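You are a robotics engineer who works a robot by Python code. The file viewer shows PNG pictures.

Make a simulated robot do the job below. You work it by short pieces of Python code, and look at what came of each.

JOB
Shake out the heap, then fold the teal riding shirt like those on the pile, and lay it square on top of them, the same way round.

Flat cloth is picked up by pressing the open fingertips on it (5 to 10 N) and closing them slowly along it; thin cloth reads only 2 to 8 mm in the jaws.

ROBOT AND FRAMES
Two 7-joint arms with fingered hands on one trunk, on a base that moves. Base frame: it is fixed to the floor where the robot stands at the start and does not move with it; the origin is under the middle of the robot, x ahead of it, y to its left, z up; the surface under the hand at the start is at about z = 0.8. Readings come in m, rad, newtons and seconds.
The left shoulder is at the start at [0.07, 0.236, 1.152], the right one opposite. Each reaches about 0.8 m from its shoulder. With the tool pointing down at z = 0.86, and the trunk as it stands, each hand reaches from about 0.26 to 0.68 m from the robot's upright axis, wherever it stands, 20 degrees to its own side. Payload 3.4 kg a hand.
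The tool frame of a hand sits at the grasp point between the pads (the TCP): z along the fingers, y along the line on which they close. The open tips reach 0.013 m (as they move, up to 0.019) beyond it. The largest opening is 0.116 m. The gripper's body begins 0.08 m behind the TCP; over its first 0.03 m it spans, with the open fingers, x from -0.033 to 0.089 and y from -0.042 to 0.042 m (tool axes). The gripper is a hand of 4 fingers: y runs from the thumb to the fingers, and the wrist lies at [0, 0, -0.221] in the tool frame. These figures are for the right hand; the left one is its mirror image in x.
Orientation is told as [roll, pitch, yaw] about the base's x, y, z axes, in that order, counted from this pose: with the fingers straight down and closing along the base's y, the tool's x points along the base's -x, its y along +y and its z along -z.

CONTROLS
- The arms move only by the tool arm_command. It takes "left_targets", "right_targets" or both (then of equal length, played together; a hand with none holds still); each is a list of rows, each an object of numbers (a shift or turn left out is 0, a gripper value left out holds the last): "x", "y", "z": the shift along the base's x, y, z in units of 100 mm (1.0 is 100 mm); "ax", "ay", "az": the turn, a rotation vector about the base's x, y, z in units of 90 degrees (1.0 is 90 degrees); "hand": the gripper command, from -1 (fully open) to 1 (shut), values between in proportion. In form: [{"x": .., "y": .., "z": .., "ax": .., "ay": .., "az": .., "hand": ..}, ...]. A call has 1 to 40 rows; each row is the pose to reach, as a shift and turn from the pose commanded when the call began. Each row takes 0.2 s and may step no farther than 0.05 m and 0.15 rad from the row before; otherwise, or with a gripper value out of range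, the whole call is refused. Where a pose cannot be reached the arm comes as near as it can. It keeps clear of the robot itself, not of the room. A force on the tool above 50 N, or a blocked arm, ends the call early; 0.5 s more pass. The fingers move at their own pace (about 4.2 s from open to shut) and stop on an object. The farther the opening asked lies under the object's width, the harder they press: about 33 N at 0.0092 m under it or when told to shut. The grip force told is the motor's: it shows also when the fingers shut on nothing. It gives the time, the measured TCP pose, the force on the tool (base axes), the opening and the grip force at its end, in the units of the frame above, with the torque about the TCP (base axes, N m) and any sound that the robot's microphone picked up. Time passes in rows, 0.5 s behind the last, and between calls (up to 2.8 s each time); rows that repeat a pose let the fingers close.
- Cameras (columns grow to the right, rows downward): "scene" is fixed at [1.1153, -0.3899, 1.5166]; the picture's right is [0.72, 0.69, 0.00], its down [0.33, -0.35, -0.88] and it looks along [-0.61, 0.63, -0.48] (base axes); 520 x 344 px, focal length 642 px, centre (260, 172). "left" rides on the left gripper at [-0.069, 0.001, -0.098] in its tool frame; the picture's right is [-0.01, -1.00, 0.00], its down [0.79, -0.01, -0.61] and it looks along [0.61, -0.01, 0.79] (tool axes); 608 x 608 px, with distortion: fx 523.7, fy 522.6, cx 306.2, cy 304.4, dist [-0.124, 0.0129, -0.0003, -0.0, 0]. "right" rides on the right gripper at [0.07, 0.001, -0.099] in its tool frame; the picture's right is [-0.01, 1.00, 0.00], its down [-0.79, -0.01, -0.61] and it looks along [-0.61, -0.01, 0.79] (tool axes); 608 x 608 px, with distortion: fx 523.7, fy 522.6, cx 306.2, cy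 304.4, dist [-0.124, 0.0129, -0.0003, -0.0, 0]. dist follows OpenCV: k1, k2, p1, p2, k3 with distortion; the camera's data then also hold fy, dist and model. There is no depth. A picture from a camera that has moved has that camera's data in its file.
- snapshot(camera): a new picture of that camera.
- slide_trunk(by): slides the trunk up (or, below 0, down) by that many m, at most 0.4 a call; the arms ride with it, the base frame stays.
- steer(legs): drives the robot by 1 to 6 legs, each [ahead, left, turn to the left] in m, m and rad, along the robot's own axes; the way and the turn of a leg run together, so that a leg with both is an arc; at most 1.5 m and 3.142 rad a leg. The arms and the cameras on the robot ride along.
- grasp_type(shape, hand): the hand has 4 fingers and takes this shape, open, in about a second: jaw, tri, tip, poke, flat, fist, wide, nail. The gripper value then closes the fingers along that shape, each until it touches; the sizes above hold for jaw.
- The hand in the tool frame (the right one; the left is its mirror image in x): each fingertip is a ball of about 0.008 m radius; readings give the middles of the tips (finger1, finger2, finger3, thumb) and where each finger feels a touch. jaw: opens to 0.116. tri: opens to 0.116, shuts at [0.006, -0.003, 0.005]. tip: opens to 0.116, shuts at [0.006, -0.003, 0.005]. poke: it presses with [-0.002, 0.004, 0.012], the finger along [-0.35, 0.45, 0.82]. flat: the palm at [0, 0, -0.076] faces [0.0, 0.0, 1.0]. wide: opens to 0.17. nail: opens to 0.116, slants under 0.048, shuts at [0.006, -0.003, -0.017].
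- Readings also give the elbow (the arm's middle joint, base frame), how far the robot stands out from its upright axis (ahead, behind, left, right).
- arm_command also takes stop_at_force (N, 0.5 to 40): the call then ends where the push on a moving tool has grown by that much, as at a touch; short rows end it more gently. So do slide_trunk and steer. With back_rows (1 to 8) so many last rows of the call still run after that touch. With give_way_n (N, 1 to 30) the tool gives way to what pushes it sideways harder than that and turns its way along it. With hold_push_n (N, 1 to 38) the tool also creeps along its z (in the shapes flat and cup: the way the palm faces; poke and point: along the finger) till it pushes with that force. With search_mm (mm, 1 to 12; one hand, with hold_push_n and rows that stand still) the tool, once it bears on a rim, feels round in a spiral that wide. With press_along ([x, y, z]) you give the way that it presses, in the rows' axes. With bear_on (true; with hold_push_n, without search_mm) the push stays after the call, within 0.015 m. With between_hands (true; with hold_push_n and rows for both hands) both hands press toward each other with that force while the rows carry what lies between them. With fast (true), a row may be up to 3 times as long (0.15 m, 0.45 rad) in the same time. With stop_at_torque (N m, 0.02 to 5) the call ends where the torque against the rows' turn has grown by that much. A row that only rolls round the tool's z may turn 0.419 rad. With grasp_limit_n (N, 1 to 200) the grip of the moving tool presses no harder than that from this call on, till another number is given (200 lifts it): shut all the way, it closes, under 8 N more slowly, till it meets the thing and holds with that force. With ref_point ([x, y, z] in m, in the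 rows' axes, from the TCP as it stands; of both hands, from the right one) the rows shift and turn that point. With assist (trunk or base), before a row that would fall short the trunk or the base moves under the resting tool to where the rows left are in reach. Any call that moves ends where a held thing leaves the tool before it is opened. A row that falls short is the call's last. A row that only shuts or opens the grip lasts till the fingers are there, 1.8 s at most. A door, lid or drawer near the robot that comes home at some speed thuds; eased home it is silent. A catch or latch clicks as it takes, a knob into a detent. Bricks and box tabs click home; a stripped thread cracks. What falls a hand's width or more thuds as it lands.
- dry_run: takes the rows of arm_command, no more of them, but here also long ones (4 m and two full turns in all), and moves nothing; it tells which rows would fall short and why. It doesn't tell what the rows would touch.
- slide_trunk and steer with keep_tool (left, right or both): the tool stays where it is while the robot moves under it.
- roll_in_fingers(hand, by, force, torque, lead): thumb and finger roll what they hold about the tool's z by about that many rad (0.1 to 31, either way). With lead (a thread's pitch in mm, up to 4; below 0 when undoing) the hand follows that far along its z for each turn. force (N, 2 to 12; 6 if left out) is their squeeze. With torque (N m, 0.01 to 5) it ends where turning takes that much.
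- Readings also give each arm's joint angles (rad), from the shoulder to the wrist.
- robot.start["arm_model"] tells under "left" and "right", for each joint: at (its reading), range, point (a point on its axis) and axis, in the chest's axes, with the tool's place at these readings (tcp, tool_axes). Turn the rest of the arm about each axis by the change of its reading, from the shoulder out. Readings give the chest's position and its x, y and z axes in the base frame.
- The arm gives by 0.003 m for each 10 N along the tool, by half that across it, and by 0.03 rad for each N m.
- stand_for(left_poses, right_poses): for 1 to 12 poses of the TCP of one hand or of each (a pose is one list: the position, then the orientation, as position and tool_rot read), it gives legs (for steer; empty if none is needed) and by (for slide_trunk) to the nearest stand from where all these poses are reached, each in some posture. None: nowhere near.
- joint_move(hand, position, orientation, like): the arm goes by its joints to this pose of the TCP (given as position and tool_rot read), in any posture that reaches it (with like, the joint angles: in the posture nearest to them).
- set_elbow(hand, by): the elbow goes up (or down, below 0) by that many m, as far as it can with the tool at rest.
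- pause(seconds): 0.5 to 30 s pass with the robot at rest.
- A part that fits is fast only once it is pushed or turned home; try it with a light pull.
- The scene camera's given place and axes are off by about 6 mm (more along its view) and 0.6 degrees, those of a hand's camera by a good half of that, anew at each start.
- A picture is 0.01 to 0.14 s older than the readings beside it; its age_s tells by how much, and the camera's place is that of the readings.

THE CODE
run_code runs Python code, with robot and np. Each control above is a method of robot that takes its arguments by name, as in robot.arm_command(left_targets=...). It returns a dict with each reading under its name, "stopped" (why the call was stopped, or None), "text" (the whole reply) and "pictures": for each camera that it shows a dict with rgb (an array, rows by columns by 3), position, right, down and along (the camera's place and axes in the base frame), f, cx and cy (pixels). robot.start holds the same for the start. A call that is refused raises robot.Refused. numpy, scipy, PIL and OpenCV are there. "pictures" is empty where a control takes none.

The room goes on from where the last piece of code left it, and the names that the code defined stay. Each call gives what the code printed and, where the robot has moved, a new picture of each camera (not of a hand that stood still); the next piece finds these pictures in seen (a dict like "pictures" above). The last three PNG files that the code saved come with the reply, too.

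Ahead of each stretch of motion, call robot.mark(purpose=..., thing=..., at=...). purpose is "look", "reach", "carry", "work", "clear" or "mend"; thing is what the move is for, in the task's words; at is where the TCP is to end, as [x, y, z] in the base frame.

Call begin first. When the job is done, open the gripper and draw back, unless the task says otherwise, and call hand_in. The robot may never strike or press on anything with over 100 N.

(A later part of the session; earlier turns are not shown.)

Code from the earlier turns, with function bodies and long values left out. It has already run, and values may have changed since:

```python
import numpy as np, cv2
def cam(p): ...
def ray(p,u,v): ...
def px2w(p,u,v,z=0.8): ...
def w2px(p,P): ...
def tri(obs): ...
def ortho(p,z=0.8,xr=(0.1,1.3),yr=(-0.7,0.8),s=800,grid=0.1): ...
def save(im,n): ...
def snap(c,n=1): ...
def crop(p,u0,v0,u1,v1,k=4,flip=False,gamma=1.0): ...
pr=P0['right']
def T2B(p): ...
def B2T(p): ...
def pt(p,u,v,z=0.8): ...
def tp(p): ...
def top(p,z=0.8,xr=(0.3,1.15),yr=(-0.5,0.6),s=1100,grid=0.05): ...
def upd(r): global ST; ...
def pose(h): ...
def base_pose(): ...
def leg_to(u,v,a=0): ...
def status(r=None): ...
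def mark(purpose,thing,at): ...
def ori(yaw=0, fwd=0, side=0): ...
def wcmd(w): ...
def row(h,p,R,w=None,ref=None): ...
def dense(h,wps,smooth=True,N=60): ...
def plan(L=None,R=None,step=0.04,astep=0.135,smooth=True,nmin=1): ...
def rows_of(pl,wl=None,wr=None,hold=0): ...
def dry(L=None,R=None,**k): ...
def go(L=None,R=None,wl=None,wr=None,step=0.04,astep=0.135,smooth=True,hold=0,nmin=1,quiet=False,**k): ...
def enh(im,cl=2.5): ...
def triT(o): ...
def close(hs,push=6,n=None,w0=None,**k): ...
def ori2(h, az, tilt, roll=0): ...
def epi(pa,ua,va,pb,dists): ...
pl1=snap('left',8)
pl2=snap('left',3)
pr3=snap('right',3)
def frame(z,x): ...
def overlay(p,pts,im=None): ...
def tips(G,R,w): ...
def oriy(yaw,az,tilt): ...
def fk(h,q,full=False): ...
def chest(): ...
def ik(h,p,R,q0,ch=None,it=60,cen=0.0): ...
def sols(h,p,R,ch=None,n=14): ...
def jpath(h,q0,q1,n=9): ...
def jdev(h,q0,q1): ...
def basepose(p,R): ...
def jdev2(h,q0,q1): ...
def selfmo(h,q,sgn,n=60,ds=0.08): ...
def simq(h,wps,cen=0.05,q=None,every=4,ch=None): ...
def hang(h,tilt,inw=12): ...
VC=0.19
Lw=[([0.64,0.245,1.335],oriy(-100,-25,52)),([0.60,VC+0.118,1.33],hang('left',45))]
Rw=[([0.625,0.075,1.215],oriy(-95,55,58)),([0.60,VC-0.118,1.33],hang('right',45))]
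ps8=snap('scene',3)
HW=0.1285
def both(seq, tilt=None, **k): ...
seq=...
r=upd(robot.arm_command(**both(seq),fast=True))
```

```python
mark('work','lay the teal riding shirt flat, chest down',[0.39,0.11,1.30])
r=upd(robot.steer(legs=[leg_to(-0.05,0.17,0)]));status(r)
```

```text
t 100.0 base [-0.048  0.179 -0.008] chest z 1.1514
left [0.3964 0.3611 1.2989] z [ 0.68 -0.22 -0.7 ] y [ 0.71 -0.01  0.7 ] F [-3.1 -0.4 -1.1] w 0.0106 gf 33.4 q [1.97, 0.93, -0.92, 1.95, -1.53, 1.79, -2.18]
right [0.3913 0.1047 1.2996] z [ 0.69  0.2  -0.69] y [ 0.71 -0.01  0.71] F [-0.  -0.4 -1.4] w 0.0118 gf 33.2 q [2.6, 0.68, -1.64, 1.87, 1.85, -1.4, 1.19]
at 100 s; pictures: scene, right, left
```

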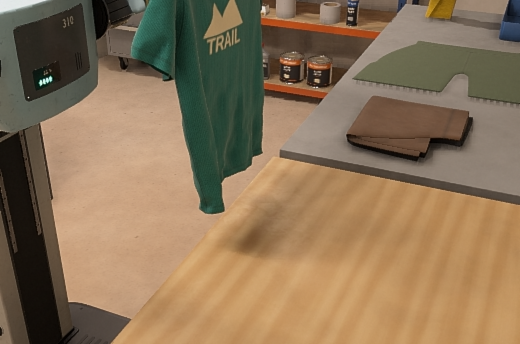

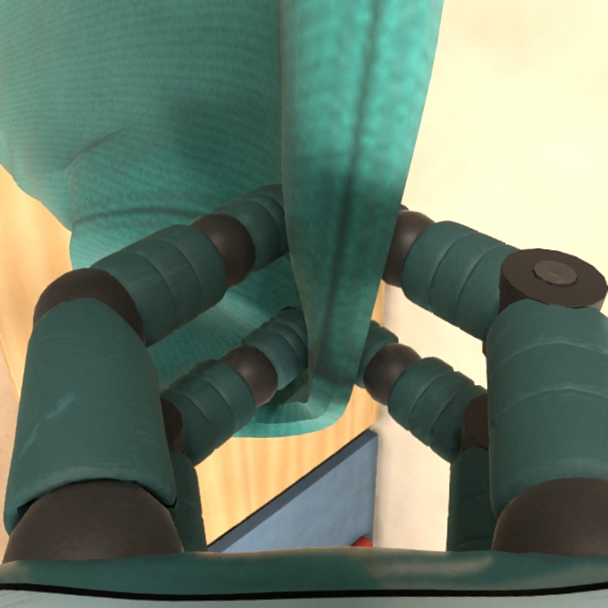

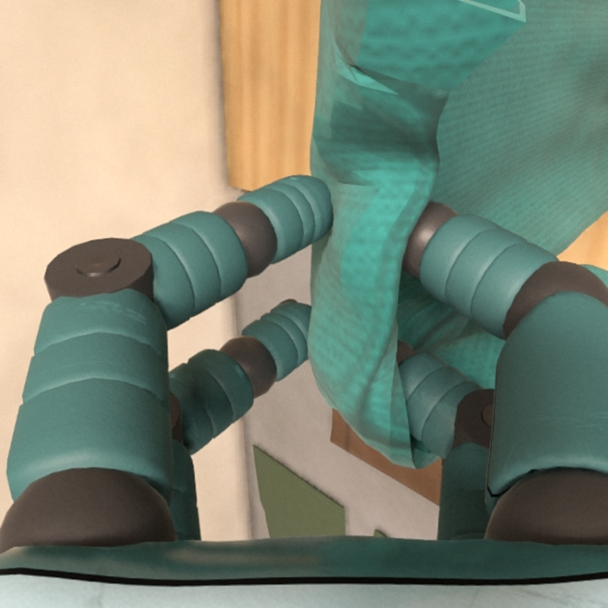

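```python
VC=0.18
def sp(p,R):
    a,b=basepose(p,R);return a+b
for uu in(0.80,0.86,0.92,1.0):
    r=robot.stand_for(left_poses=[sp([uu,VC+HW,0.825],hang('left',0,5))],right_poses=[sp([uu,VC-HW,0.825],hang('right',0,5))]);print(uu,r['text'])
def W2(seq,inw=12):
    return dict(L=[([a[0],VC+HW,a[1]],hang('left',a[2],a[3] if len(a)>3 else inw)) for a in seq],R=[([a[0],VC-HW,a[1]],hang('right',a[2],a[3] if len(a)>3 else inw)) for a in seq])
seq=[(0.335,1.25,38),(0.335,1.02,15),(0.43,0.90,8),(0.58,0.86,5)]
dry(**W2(seq));simq('left',W2(seq)['L']);simq('right',W2(seq)['R']);
```

```text
0.8 legs: [[0.375, 0.0, 0.0]]
by: 0.0
0.86 legs: [[0.45, 0.0, 0.0]]
by: 0.0
0.92 legs: [[0.45, 0.0, 0.0]]
by: 0.0
1.0 legs: [[0.45, 0.0, 0.0]]
by: -0.1
17 rows: every row is in reach
left fingertips at the last pose, as now bent (base frame): [[0.441, 0.479, 0.864], [0.43, 0.514, 0.855], [0.419, 0.51, 0.854], [0.428, 0.473, 0.861]]
right fingertips at the last pose, as now bent (base frame): [[0.52, 0.274, 0.864], [0.535, 0.24, 0.855], [0.523, 0.236, 0.854], [0.507, 0.268, 0.861]]
left [0.37 0.34 1.29] [ 2.05  0.91 -0.98  2.   -1.45  1.8  -2.06] 0.0
left [0.34 0.31 1.16] [ 2.    1.01 -1.21  2.28 -1.33  1.62 -1.85] 0.0
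left [0.34 0.31 1.01] [ 1.74  1.08 -1.48  2.37 -1.53  1.41 -1.85] 0.0
left [0.43 0.31 0.9 ] [ 1.51  0.87 -1.62  1.9  -1.65  1.24 -2.12] 0.0
left [0.58 0.31 0.86] [ 1.43  0.38 -1.57  0.91 -1.5   1.27 -2.64] 0.0
right [0.36 0.08 1.29] [ 2.56  0.78 -1.56  1.95  1.88 -1.49  1.19] 0.0
right [0.34 0.05 1.16] [ 2.26  0.99 -1.49  2.26  1.87 -1.49  1.29] 0.0
right [0.34 0.05 1.01] [ 1.91  1.03 -1.65  2.35  1.64 -1.33  1.31] 0.0
right [0.43 0.05 0.9 ] [ 1.59  0.82 -1.71  1.87  1.53 -1.2   1.04] 0.0
right [0.58 0.05 0.86] [ 1.43  0.33 -1.57  0.87  1.64 -1.27  0.5 ] 0.0
at 104 s; pictures: scene
```

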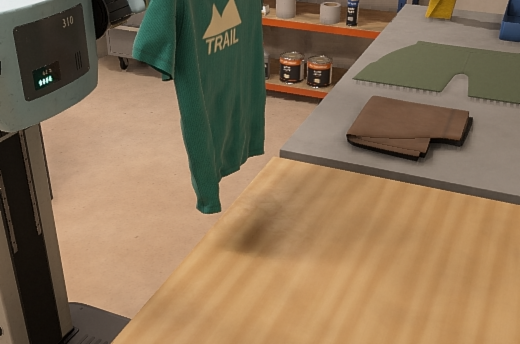

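```python
mark('work','lay the teal riding shirt flat, chest down',[0.34,VC-HW,1.0])
r=go(**W2([(0.335,1.25,38),(0.335,1.00,14)]),step=0.03)
```

```text
t 107.6 base [-0.048  0.179 -0.008] chest z 1.1521
left [0.333  0.3085 1.0006] z [ 0.24 -0.21 -0.95] y [0.97 0.   0.24] F [-1.9 -0.9 -0.3] w 0.0106 gf 32.6 q [1.5, 1.07, -1.27, 2.39, -1.6, 1.49, -1.83]
right [0.333  0.0513 1.0003] z [ 0.23  0.21 -0.95] y [ 0.97 -0.    0.24] F [-0.4  2.  -0.6] w 0.0118 gf 33.1 q [2.19, 1.0, -1.96, 2.37, 1.71, -1.17, 1.3]
at 108 s; pictures: scene, right, left
```

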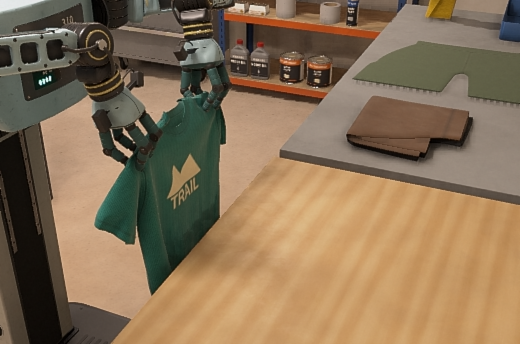

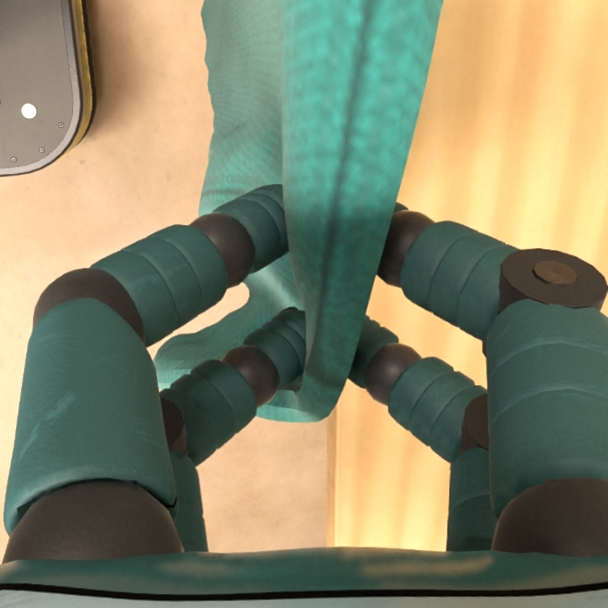

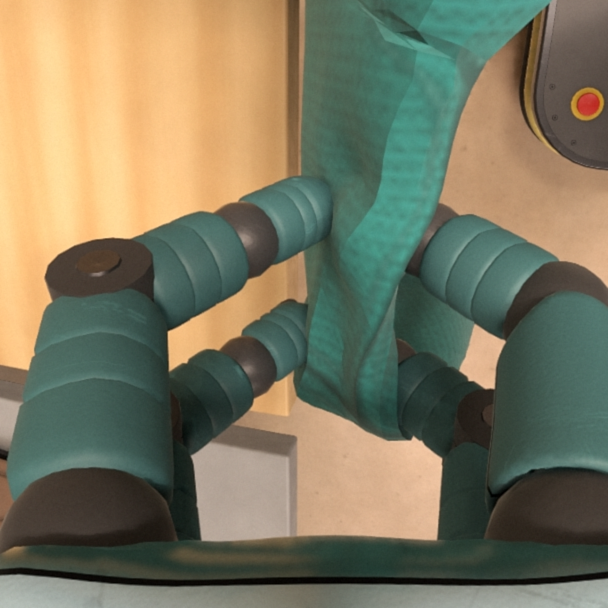

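```python
mark('work','lay the teal riding shirt flat, chest down',[0.55,VC-HW,0.865])
r=go(**W2([(0.43,0.91,10,10),(0.55,0.865,8,8)]),step=0.03)
```

```text
t 110.6 base [-0.048  0.179 -0.008] chest z 1.1513
left [0.5499 0.3079 0.8653] z [ 0.14 -0.14 -0.98] y [ 0.99 -0.    0.14] F [-1.3 -0.7  0.5] w 0.0106 gf 33.1 q [1.35, 0.52, -1.44, 1.26, -1.75, 1.34, -2.42]
right [0.5499 0.0522 0.8647] z [ 0.14  0.14 -0.98] y [0.99 0.   0.14] F [-0.6  1.6 -0.6] w 0.0118 gf 33.3 q [1.68, 0.44, -1.98, 1.23, 1.81, -1.06, 0.72]
at 111 s; pictures: scene, right, left
```

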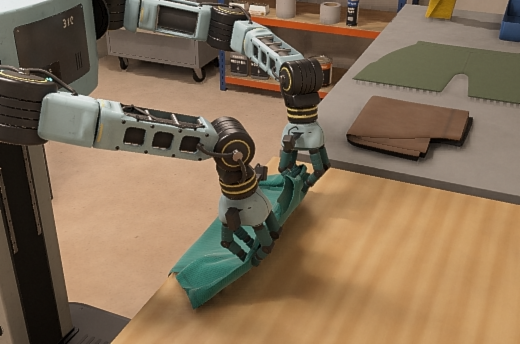

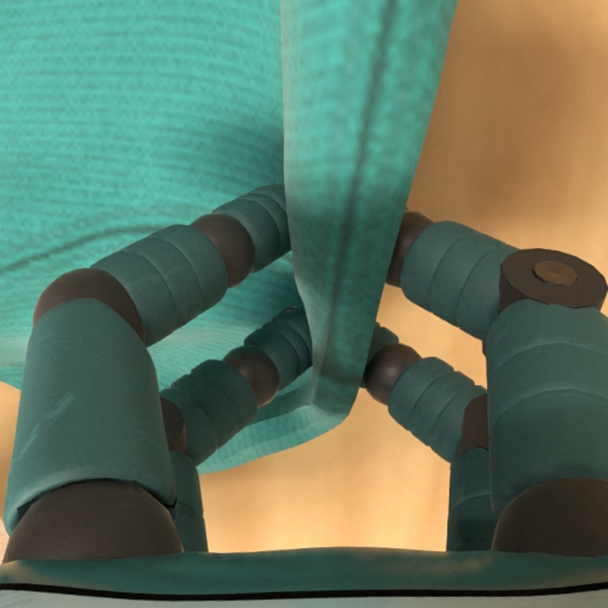

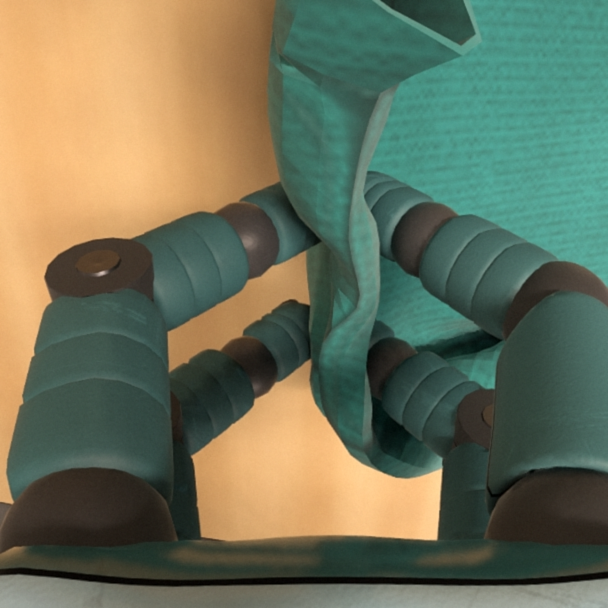

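```python
mark('work','lay the teal riding shirt flat, chest down',[0.82,VC-HW,0.865])
r=upd(robot.steer(legs=[[0.27,0.002,0.0]]));status(r)
```

```text
t 113.8 base [ 0.225  0.175 -0.001] chest z 1.1512
left [0.8209 0.3084 0.8643] z [ 0.14 -0.14 -0.98] y [ 0.99 -0.    0.14] F [-0.5 -1.   0. ] w 0.0106 gf 32.4 q [1.35, 0.52, -1.44, 1.26, -1.76, 1.34, -2.42]
right [0.8213 0.0524 0.8641] z [ 0.14  0.14 -0.98] y [0.99 0.   0.14] F [-0.5  1.6 -0.5] w 0.0118 gf 33.5 q [1.68, 0.44, -1.98, 1.23, 1.81, -1.06, 0.72]
at 114 s; pictures: scene, right, left
```

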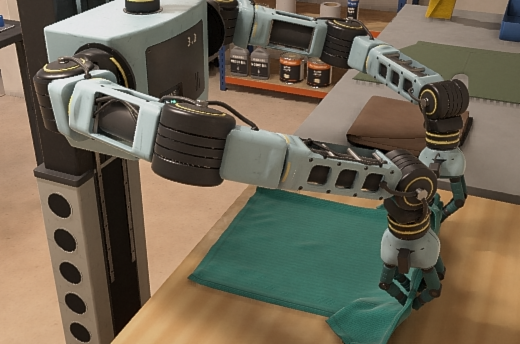

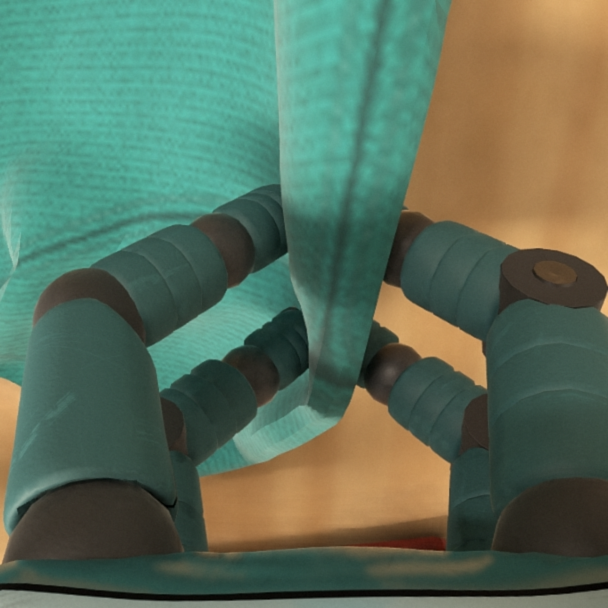

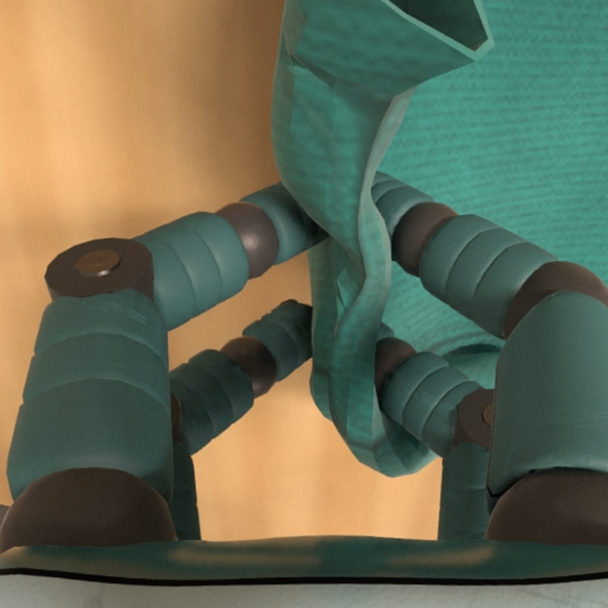

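```python
ps9=snap('scene',2);save(top(ps9,0.803,xr=(0.35,1.05),yr=(-0.15,0.55),s=1400),'a.png')
for q in[(190,279),(257,188)]:print(np.round(pt(ps9,*q,0.803),3))
seq=[(0.85,0.835,4,5),(0.86,0.824,2,3)]
dry(**W2(seq));simq('left',W2(seq)['L']);simq('right',W2(seq)['R']);
```

```text
[0.439 0.019 0.803]
[0.424 0.358 0.803]
2 rows: every row is in reach
left fingertips at the last pose, as now bent (base frame): [[0.703, 0.58, 0.826], [0.691, 0.616, 0.822], [0.68, 0.611, 0.821], [0.689, 0.574, 0.822]]
right fingertips at the last pose, as now bent (base frame): [[0.781, 0.375, 0.825], [0.797, 0.34, 0.822], [0.786, 0.336, 0.821], [0.769, 0.369, 0.823]]
left [0.84 0.31 0.84] [ 1.35  0.37 -1.47  0.98 -1.72  1.33 -2.54] 0.0
left [0.86 0.31 0.82] [ 1.36  0.12 -1.5   0.53 -1.68  1.36 -2.73] 0.0001
right [0.84 0.05 0.84] [ 1.56  0.3  -1.9   0.94  1.8  -1.16  0.59] 0.0
right [0.86 0.05 0.82] [ 1.44  0.03 -1.83  0.42  1.79 -1.29  0.37] 0.0
at 118 s; pictures: scene, a.png
```

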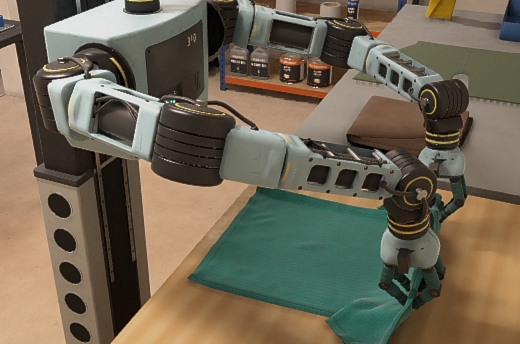

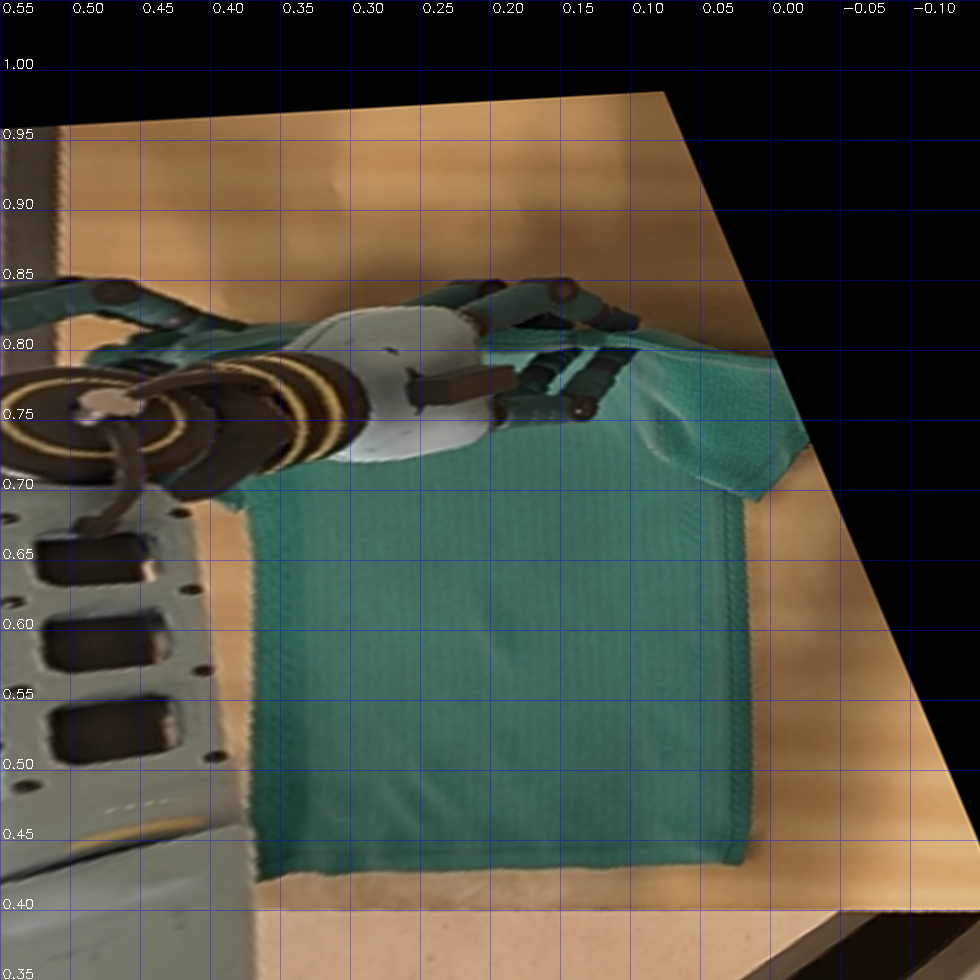

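```python
mark('work','lay the teal riding shirt flat, chest down',[0.846,VC-HW,0.824])
seq=[(0.838,0.84,5,5),(0.846,0.824,3,3)]
r=go(**W2(seq),step=0.015,quiet=True)
mark('clear','let go of the shoulders of the teal riding shirt',[0.846,VC-HW,0.824])
r=upd(robot.arm_command(left_targets=[{'hand':wcmd(0.05)}],right_targets=[{'hand':wcmd(0.05)}]));status(r)
```

```text
t 121.6 base [ 0.225  0.175 -0.001] chest z 1.1513
left [0.8463 0.3086 0.8243] z [ 0.05 -0.05 -1.  ] y [ 1.   -0.    0.05] F [-0.8  0.8 -0.2] w 0.0512 gf 0.1 q [1.34, 0.26, -1.48, 0.81, -1.74, 1.37, -2.59]
right [0.8462 0.0515 0.8246] z [ 0.06  0.05 -1.  ] y [1.   0.   0.06] F [-0.5  0.2 -0.1] w 0.0509 gf 0.0 q [1.53, 0.19, -1.96, 0.78, 1.85, -1.19, 0.54]
at 122 s; pictures: scene, right, left
```

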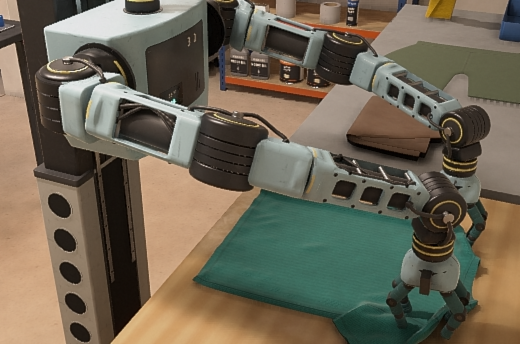

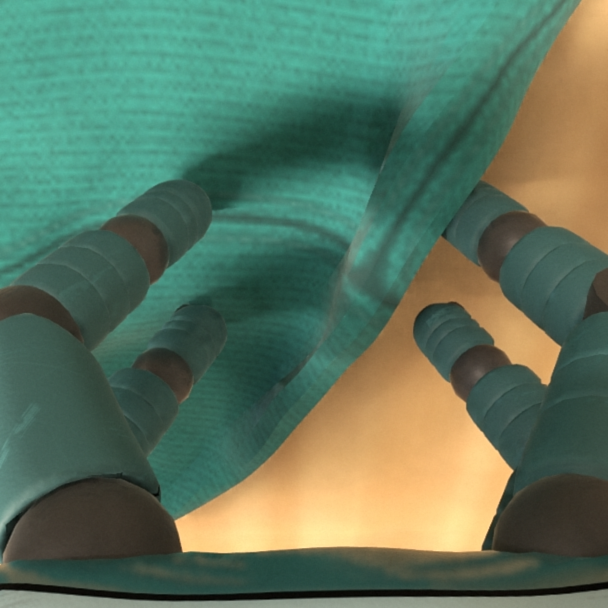

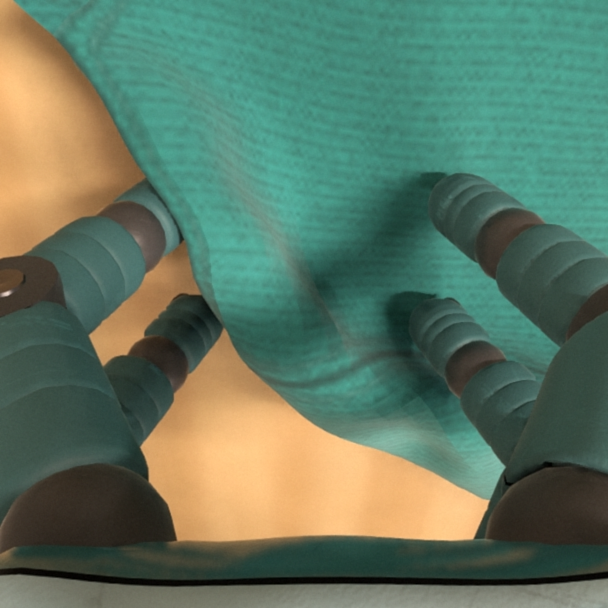

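```python
Lw=[([0.868,0.309,0.832],ori(-90,10,0)),([0.875,0.31,0.90],ori(-88,14,0)),([0.83,0.32,1.0],ori(-50,10,0)),([0.78,0.31,1.08],ori(0,10,0))]
Rw=[([0.868,0.051,0.832],ori(-90,10,0)),([0.875,0.05,0.90],ori(-88,14,0)),([0.74,0.06,1.02],ori(-50,5,0)),([0.55,0.10,1.08],ori(0,-8,0))]
dry(L=Lw,R=Rw);qa=simq('left',Lw);qb=simq('right',Rw)
c,Rc=chest()
print('near L-side');sols('right',[0.47,0.345,0.815],ori(0,-5,0),n=8);sols('right',[0.47,0.21,0.83],ori(0,-5,0),n=8)
print('far L-side');sols('left',[0.78,0.40,0.815],ori(0,0,0),n=8);sols('left',[0.78,0.15,0.83],ori(0,0,0),n=8);
```

```text
15 rows: every row is in reach
left fingertips at the last pose, as now bent (base frame): [[0.623, 0.607, 1.079], [0.588, 0.594, 1.072], [0.612, 0.53, 1.072], [0.647, 0.545, 1.08]]
right fingertips at the last pose, as now bent (base frame): [[0.447, 0.315, 1.078], [0.482, 0.328, 1.072], [0.507, 0.265, 1.072], [0.471, 0.252, 1.078]]
left [0.87 0.31 0.83] [ 1.37  0.25 -1.53  0.82 -1.81  1.28 -2.54] 0.0
left [0.86 0.31 0.94] [ 1.57  0.37 -1.55  1.05 -1.73  1.42 -2.14] 0.0
left [0.82 0.32 1.01] [ 1.72  0.48 -1.56  1.24 -1.59  1.56 -1.56] 0.0
left [0.8  0.31 1.06] [ 1.86  0.52 -1.6   1.35 -1.48  1.62 -0.99] 0.0
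left [0.78 0.31 1.08] [ 1.93  0.53 -1.63  1.4  -1.42  1.63 -0.7 ] 0.0
right [0.87 0.05 0.83] [ 1.53  0.18 -1.93  0.78  1.71 -1.14  0.61] 0.0
right [0.84 0.05 0.95] [ 1.7   0.37 -1.72  1.14  1.61 -1.39  0.44] 0.0
right [0.72 0.06 1.03] [ 1.85  0.57 -1.62  1.62  1.76 -1.62  0.23] 0.0
right [0.61 0.08 1.07] [ 1.94  0.62 -1.54  1.88  2.01 -1.71 -0.03] 0.0
right [0.55 0.1  1.08] [ 1.97  0.6  -1.49  2.    2.14 -1.72 -0.11] 0.0
near L-side
   [ 1.22 -0.29 -1.7   1.48  1.32 -1.5   0.22] margin 0.11 elbow [0.53 0.04 1.06]
   [ 1.36 -0.32 -1.79  1.48 -1.68  1.38 -2.9 ] margin 0.08 elbow [0.54 0.05 1.09]
   [ 1.34  0.18 -1.74  2.05  1.35 -1.46  0.32] margin 0.46 elbow [ 0.56 -0.08  1.08]
   [ 1.5   0.15 -1.85  2.05 -1.69  1.32 -2.8 ] margin 0.20 elbow [ 0.57 -0.08  1.12]
far L-side
   [ 0.69 -0.23  0.26  1.28 -0.36 -1.91  1.39] margin 0.10 elbow [0.49 0.36 0.96]
   [ 1.24  0.66 -1.41  1.28 -1.81  1.45 -0.94] margin 0.56 elbow [0.52 0.55 1.08]
   [ 0.96 -0.35 -0.41  0.75  0.14 -1.74  2.12] margin 0.05 elbow [0.52 0.3  1.03]
   [ 1.37 -0.09 -1.56  0.75 -1.73  1.44 -0.72] margin 0.31 elbow [0.56 0.36 1.1 ]
at 122 s; pictures: scene
```

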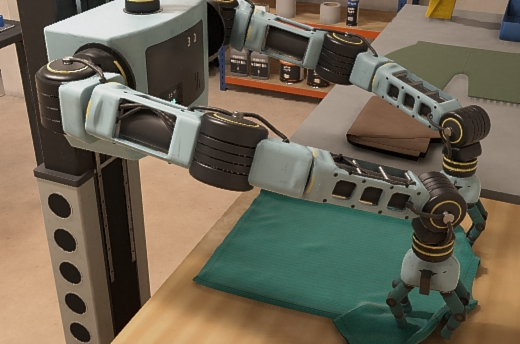

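```python
mark('reach','left side of the teal riding shirt',[0.78,0.31,1.08])
r=go(L=Lw,R=Rw,wl=[0.05]*3+[0.09],wr=[0.05]*3+[0.09],step=0.035)
pl10=snap('left',2);pr10=snap('right',2);ps10=snap('scene',2)
kw=dict(xr=(0.38,1.0),yr=(-0.15,0.52),s=1500)
save(top(pl10,0.805,**kw),'a.png');save(top(pr10,0.805,**kw),'b.png');save(top(ps10,0.805,**kw),'c.png')
```

```text
t 125.4 base [ 0.225  0.175 -0.001] chest z 1.1514
left [0.779  0.3099 1.0802] z [ 0.18  0.   -0.98] y [-0.01  1.    0.  ] F [-0.6  0.2 -0.1] w 0.0902 gf 0.1 q [1.7, 0.51, -1.28, 1.41, -1.66, 1.82, -0.68]
right [0.5494 0.0995 1.0799] z [-0.14 -0.   -0.99] y [ 0.01  1.   -0.  ] F [-0.3  0.   0.2] w 0.0902 gf 0.1 q [2.11, 0.61, -1.63, 2.01, 2.21, -1.64, -0.16]
at 125 s; pictures: scene, right, left, a.png, b.png, c.png
```

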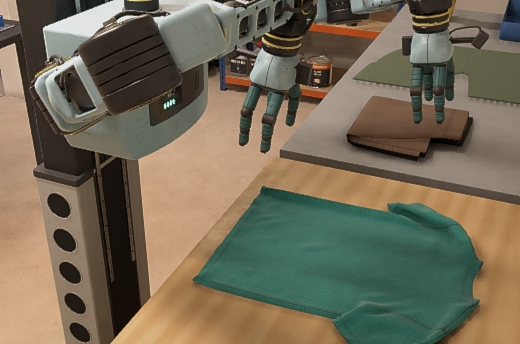

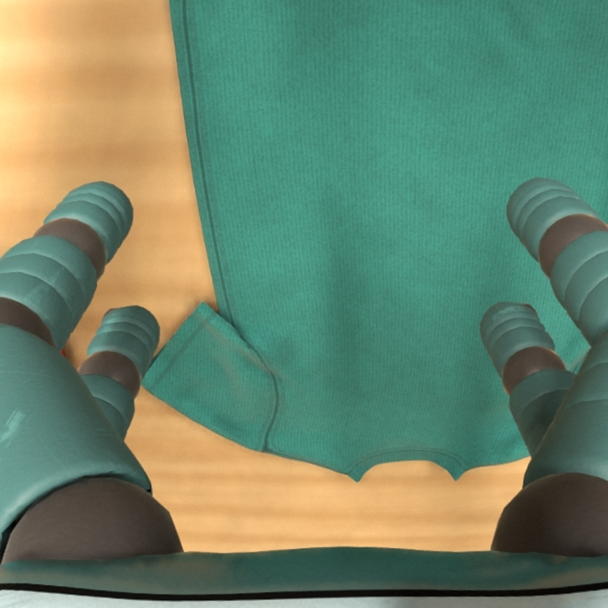

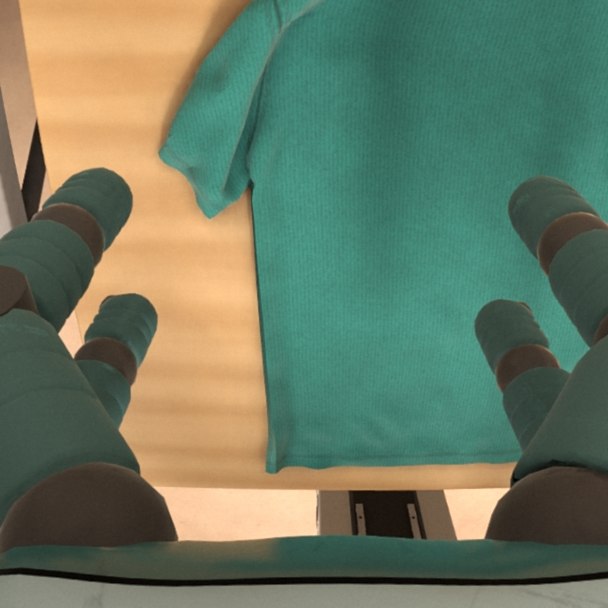

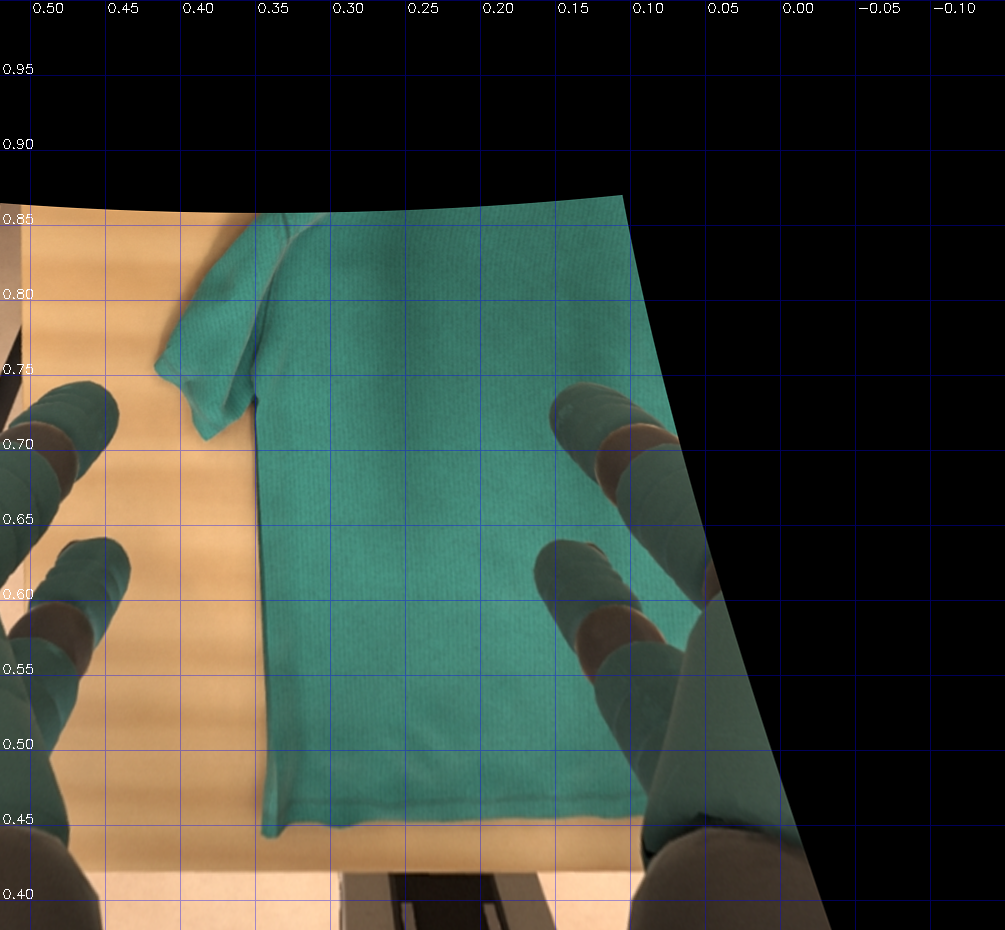

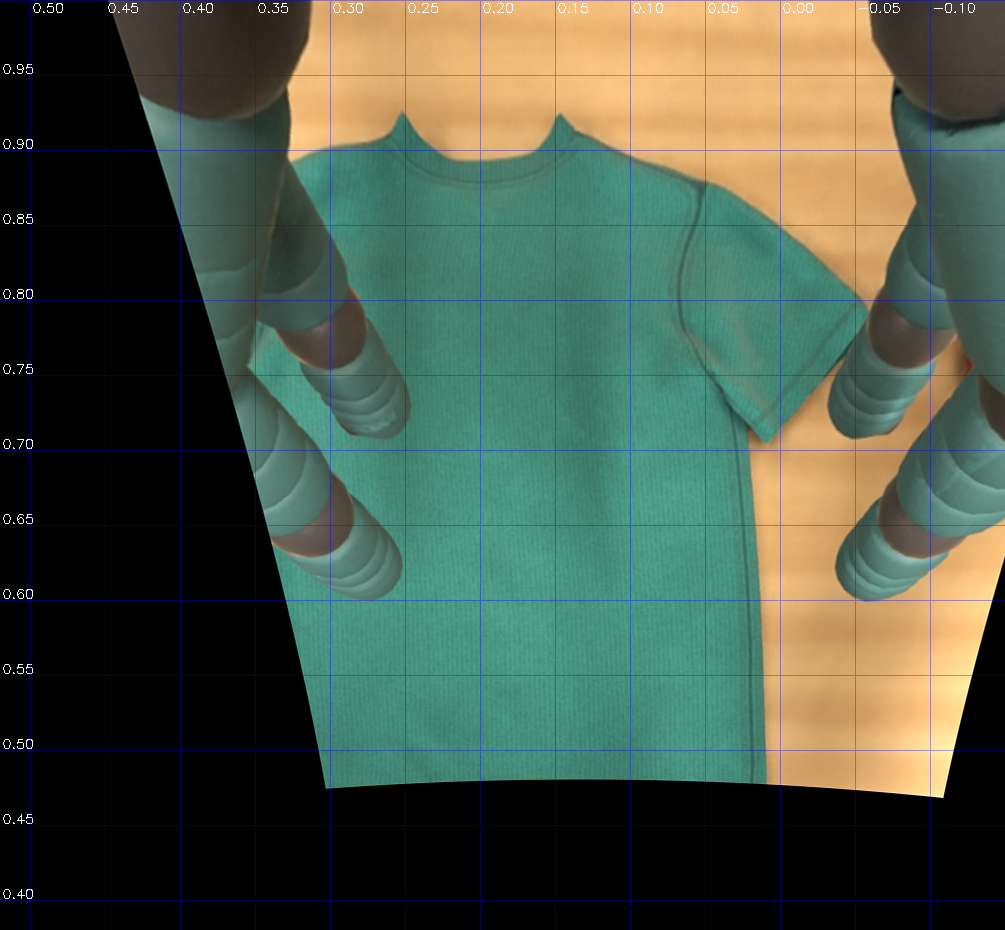

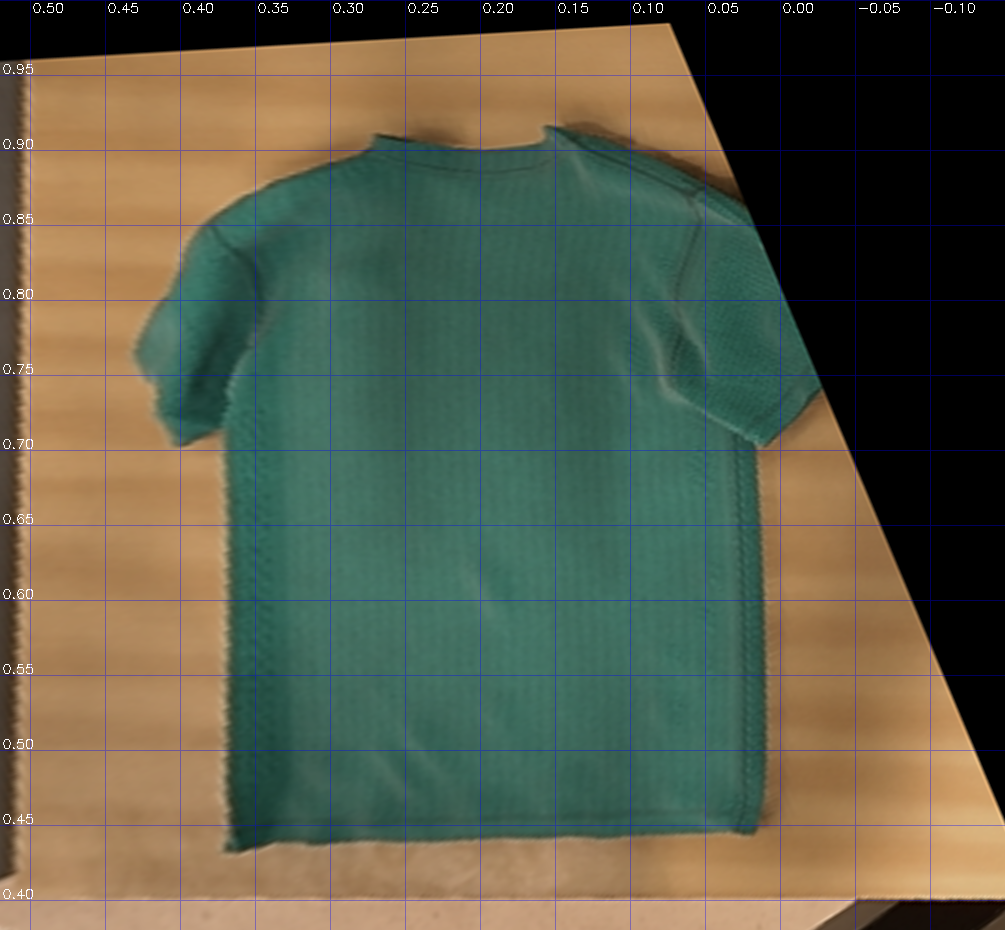

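```python
save(crop(pl1,210,0,410,125,7,gamma=0.9),'a.png');save(crop(pl2,335,260,535,375,7,gamma=0.9),'b.png');save(crop(pr3,400,20,608,270,5),'c.png')
```

```text
at 125 s; pictures: a.png, b.png, c.png
```

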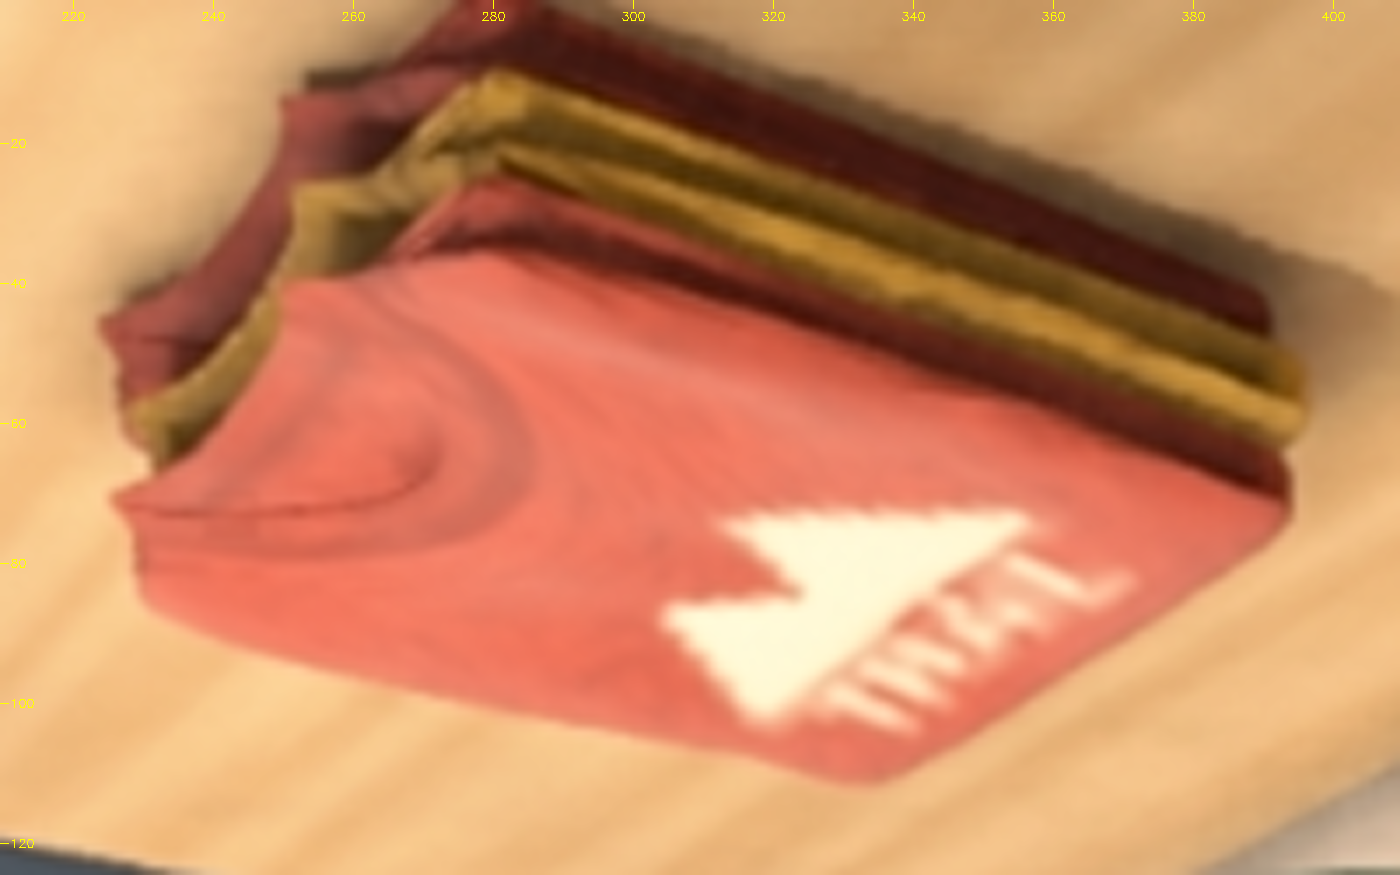

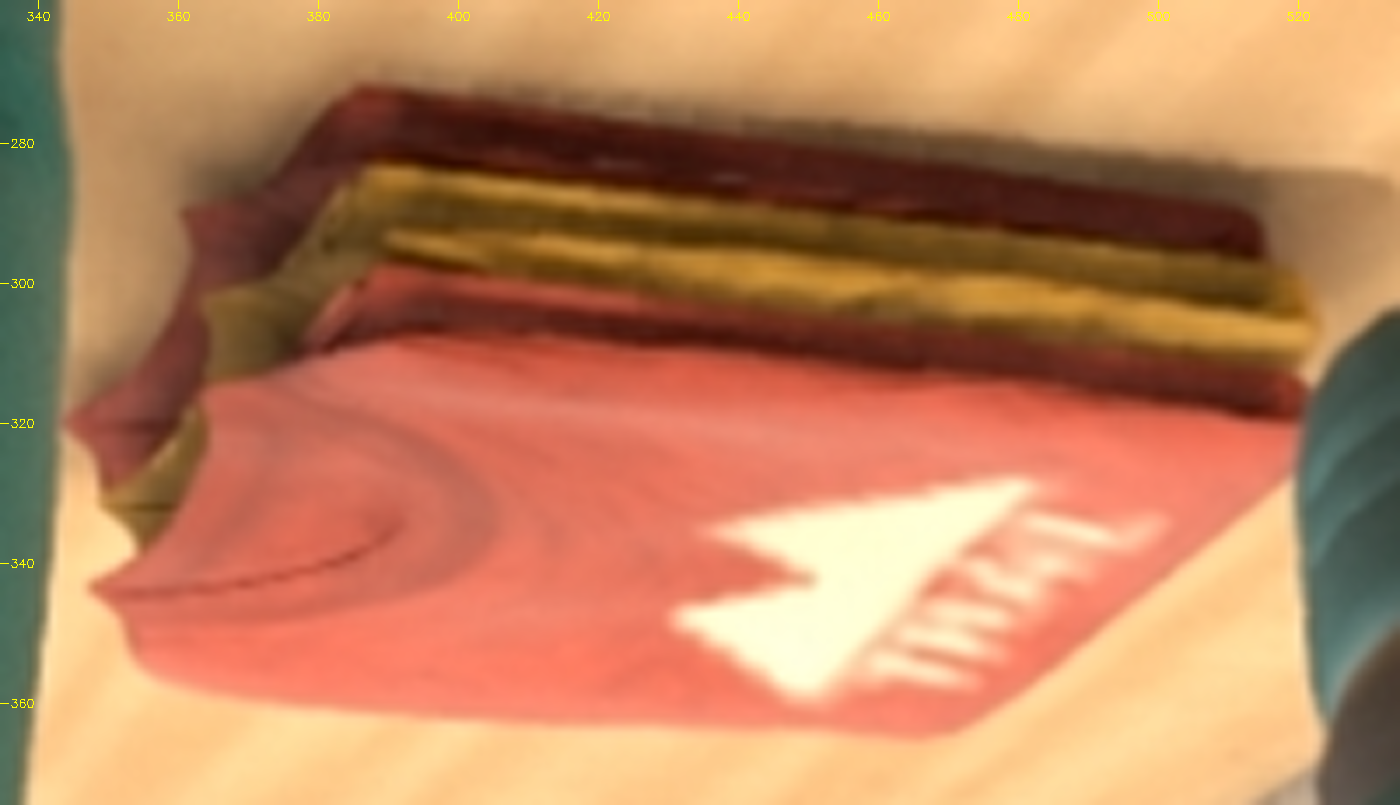

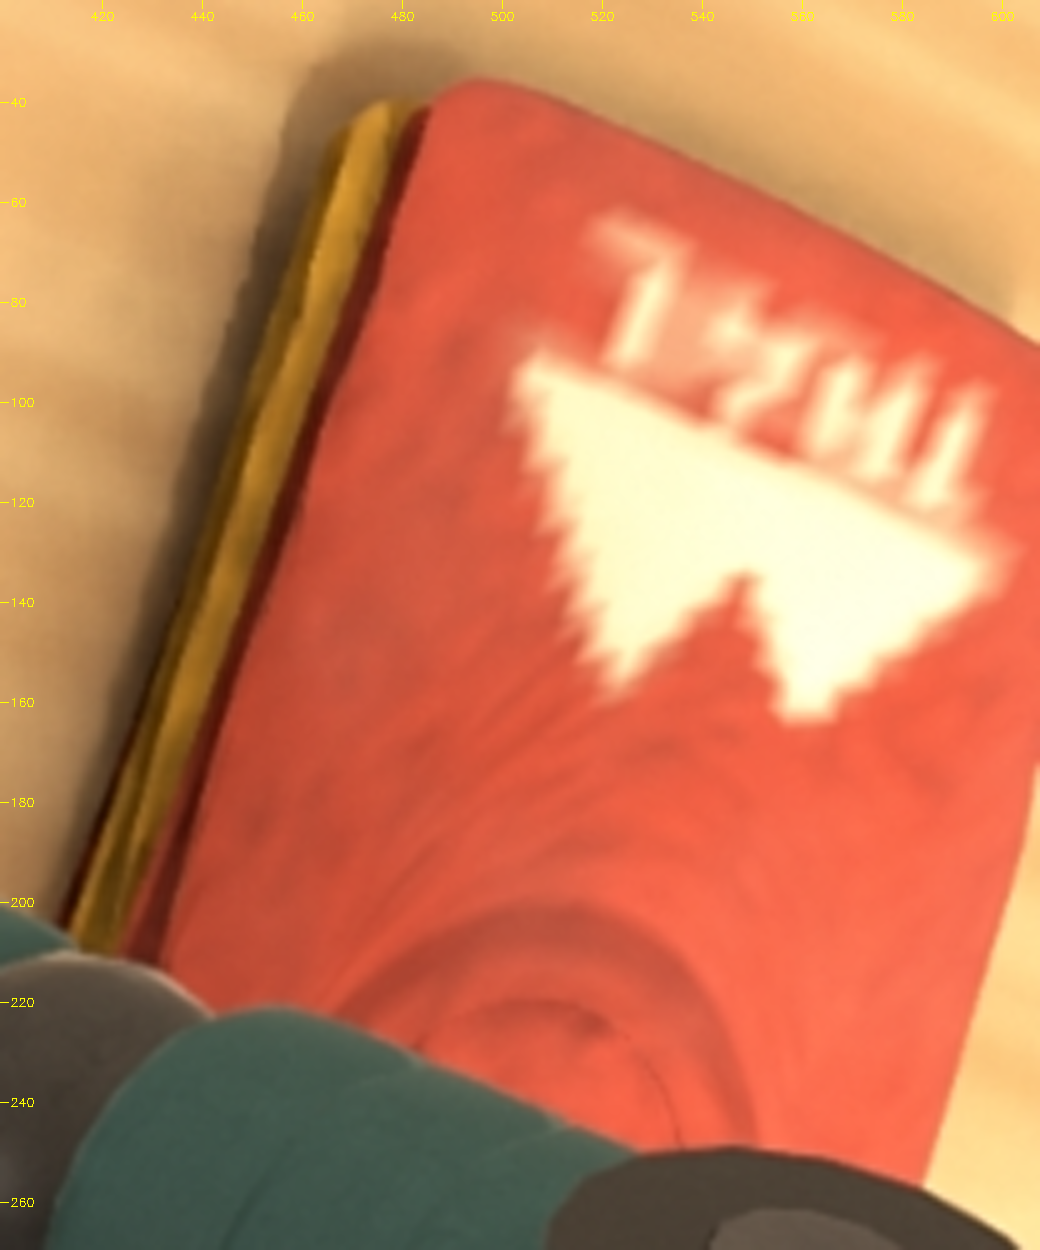

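```python
print('neck R',triT([(pr,217,415),(pl1,225,71),(pl2,347,343)]))
print('neck L',triT([(pr,317,387),(pl1,249,41),(pl2,364,315)]))
print('notch',triT([(pr,317,497),(pl1,324,85),(pl2,451,342),(pr3,548,134)]))
print('peak',triT([(pr,326,476),(pl1,312,74),(pl2,435,336),(pr3,523,158)]))
print('base L',triT([(pr,379,494),(pl1,358,74),(pl2,483,329),(pr3,505,91)]))
print('base R',triT([(pr,278,519),(pl1,319,103),(pl2,450,360),(pr3,600,132)]))
print('far L',triT([(pr,418,508),(pl1,394,73),(pr3,492,36)]))
print('far R',triT([(pr,277,539),(pl1,334,112),(pl2,469,365)]))
print('bottom neck L',triT([(pr,319,355),(pl1,250,14),(pl2,361,290)]))
print('bottom hem L',triT([(pr,373,355),(pl2,386,272)]))
kw=dict(xr=(0.6,0.98),yr=(-0.42,-0.05),s=2200)
save(np.hstack([top(pr,0.868,**kw),top(pr3,0.868,**kw)]),'a.png')
```

```text
neck R (array([ 0.6786, -0.2885,  0.8427]), array([0.0015, 0.004 , 0.0026]))
neck L (array([ 0.6785, -0.1819,  0.8429]), array([0.0029, 0.0039, 0.001 ]))
notch (array([ 0.8359, -0.2415,  0.8511]), array([0.0006, 0.0067, 0.0018, 0.007 ]))
peak (array([ 0.7997, -0.2184,  0.8521]), array([0.0006, 0.0063, 0.0009, 0.0073]))
base L (array([ 0.859 , -0.1752,  0.8537]), array([0.0033, 0.0081, 0.0014, 0.0075]))
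base R (array([ 0.8592, -0.3006,  0.8561]), array([0.0013, 0.0071, 0.0005, 0.0061]))
far L (array([ 0.9072, -0.1425,  0.8529]), array([0.0038, 0.0079, 0.0072]))
far R (array([ 0.9078, -0.3229,  0.8541]), array([0.0019, 0.0047, 0.0034]))
bottom neck L (array([ 0.6757, -0.1778,  0.8027]), array([0.0029, 0.0041, 0.0015]))
bottom hem L (array([ 0.6977, -0.1281,  0.7977]), array([0.0011, 0.0011]))
at 125 s; pictures: a.png
```

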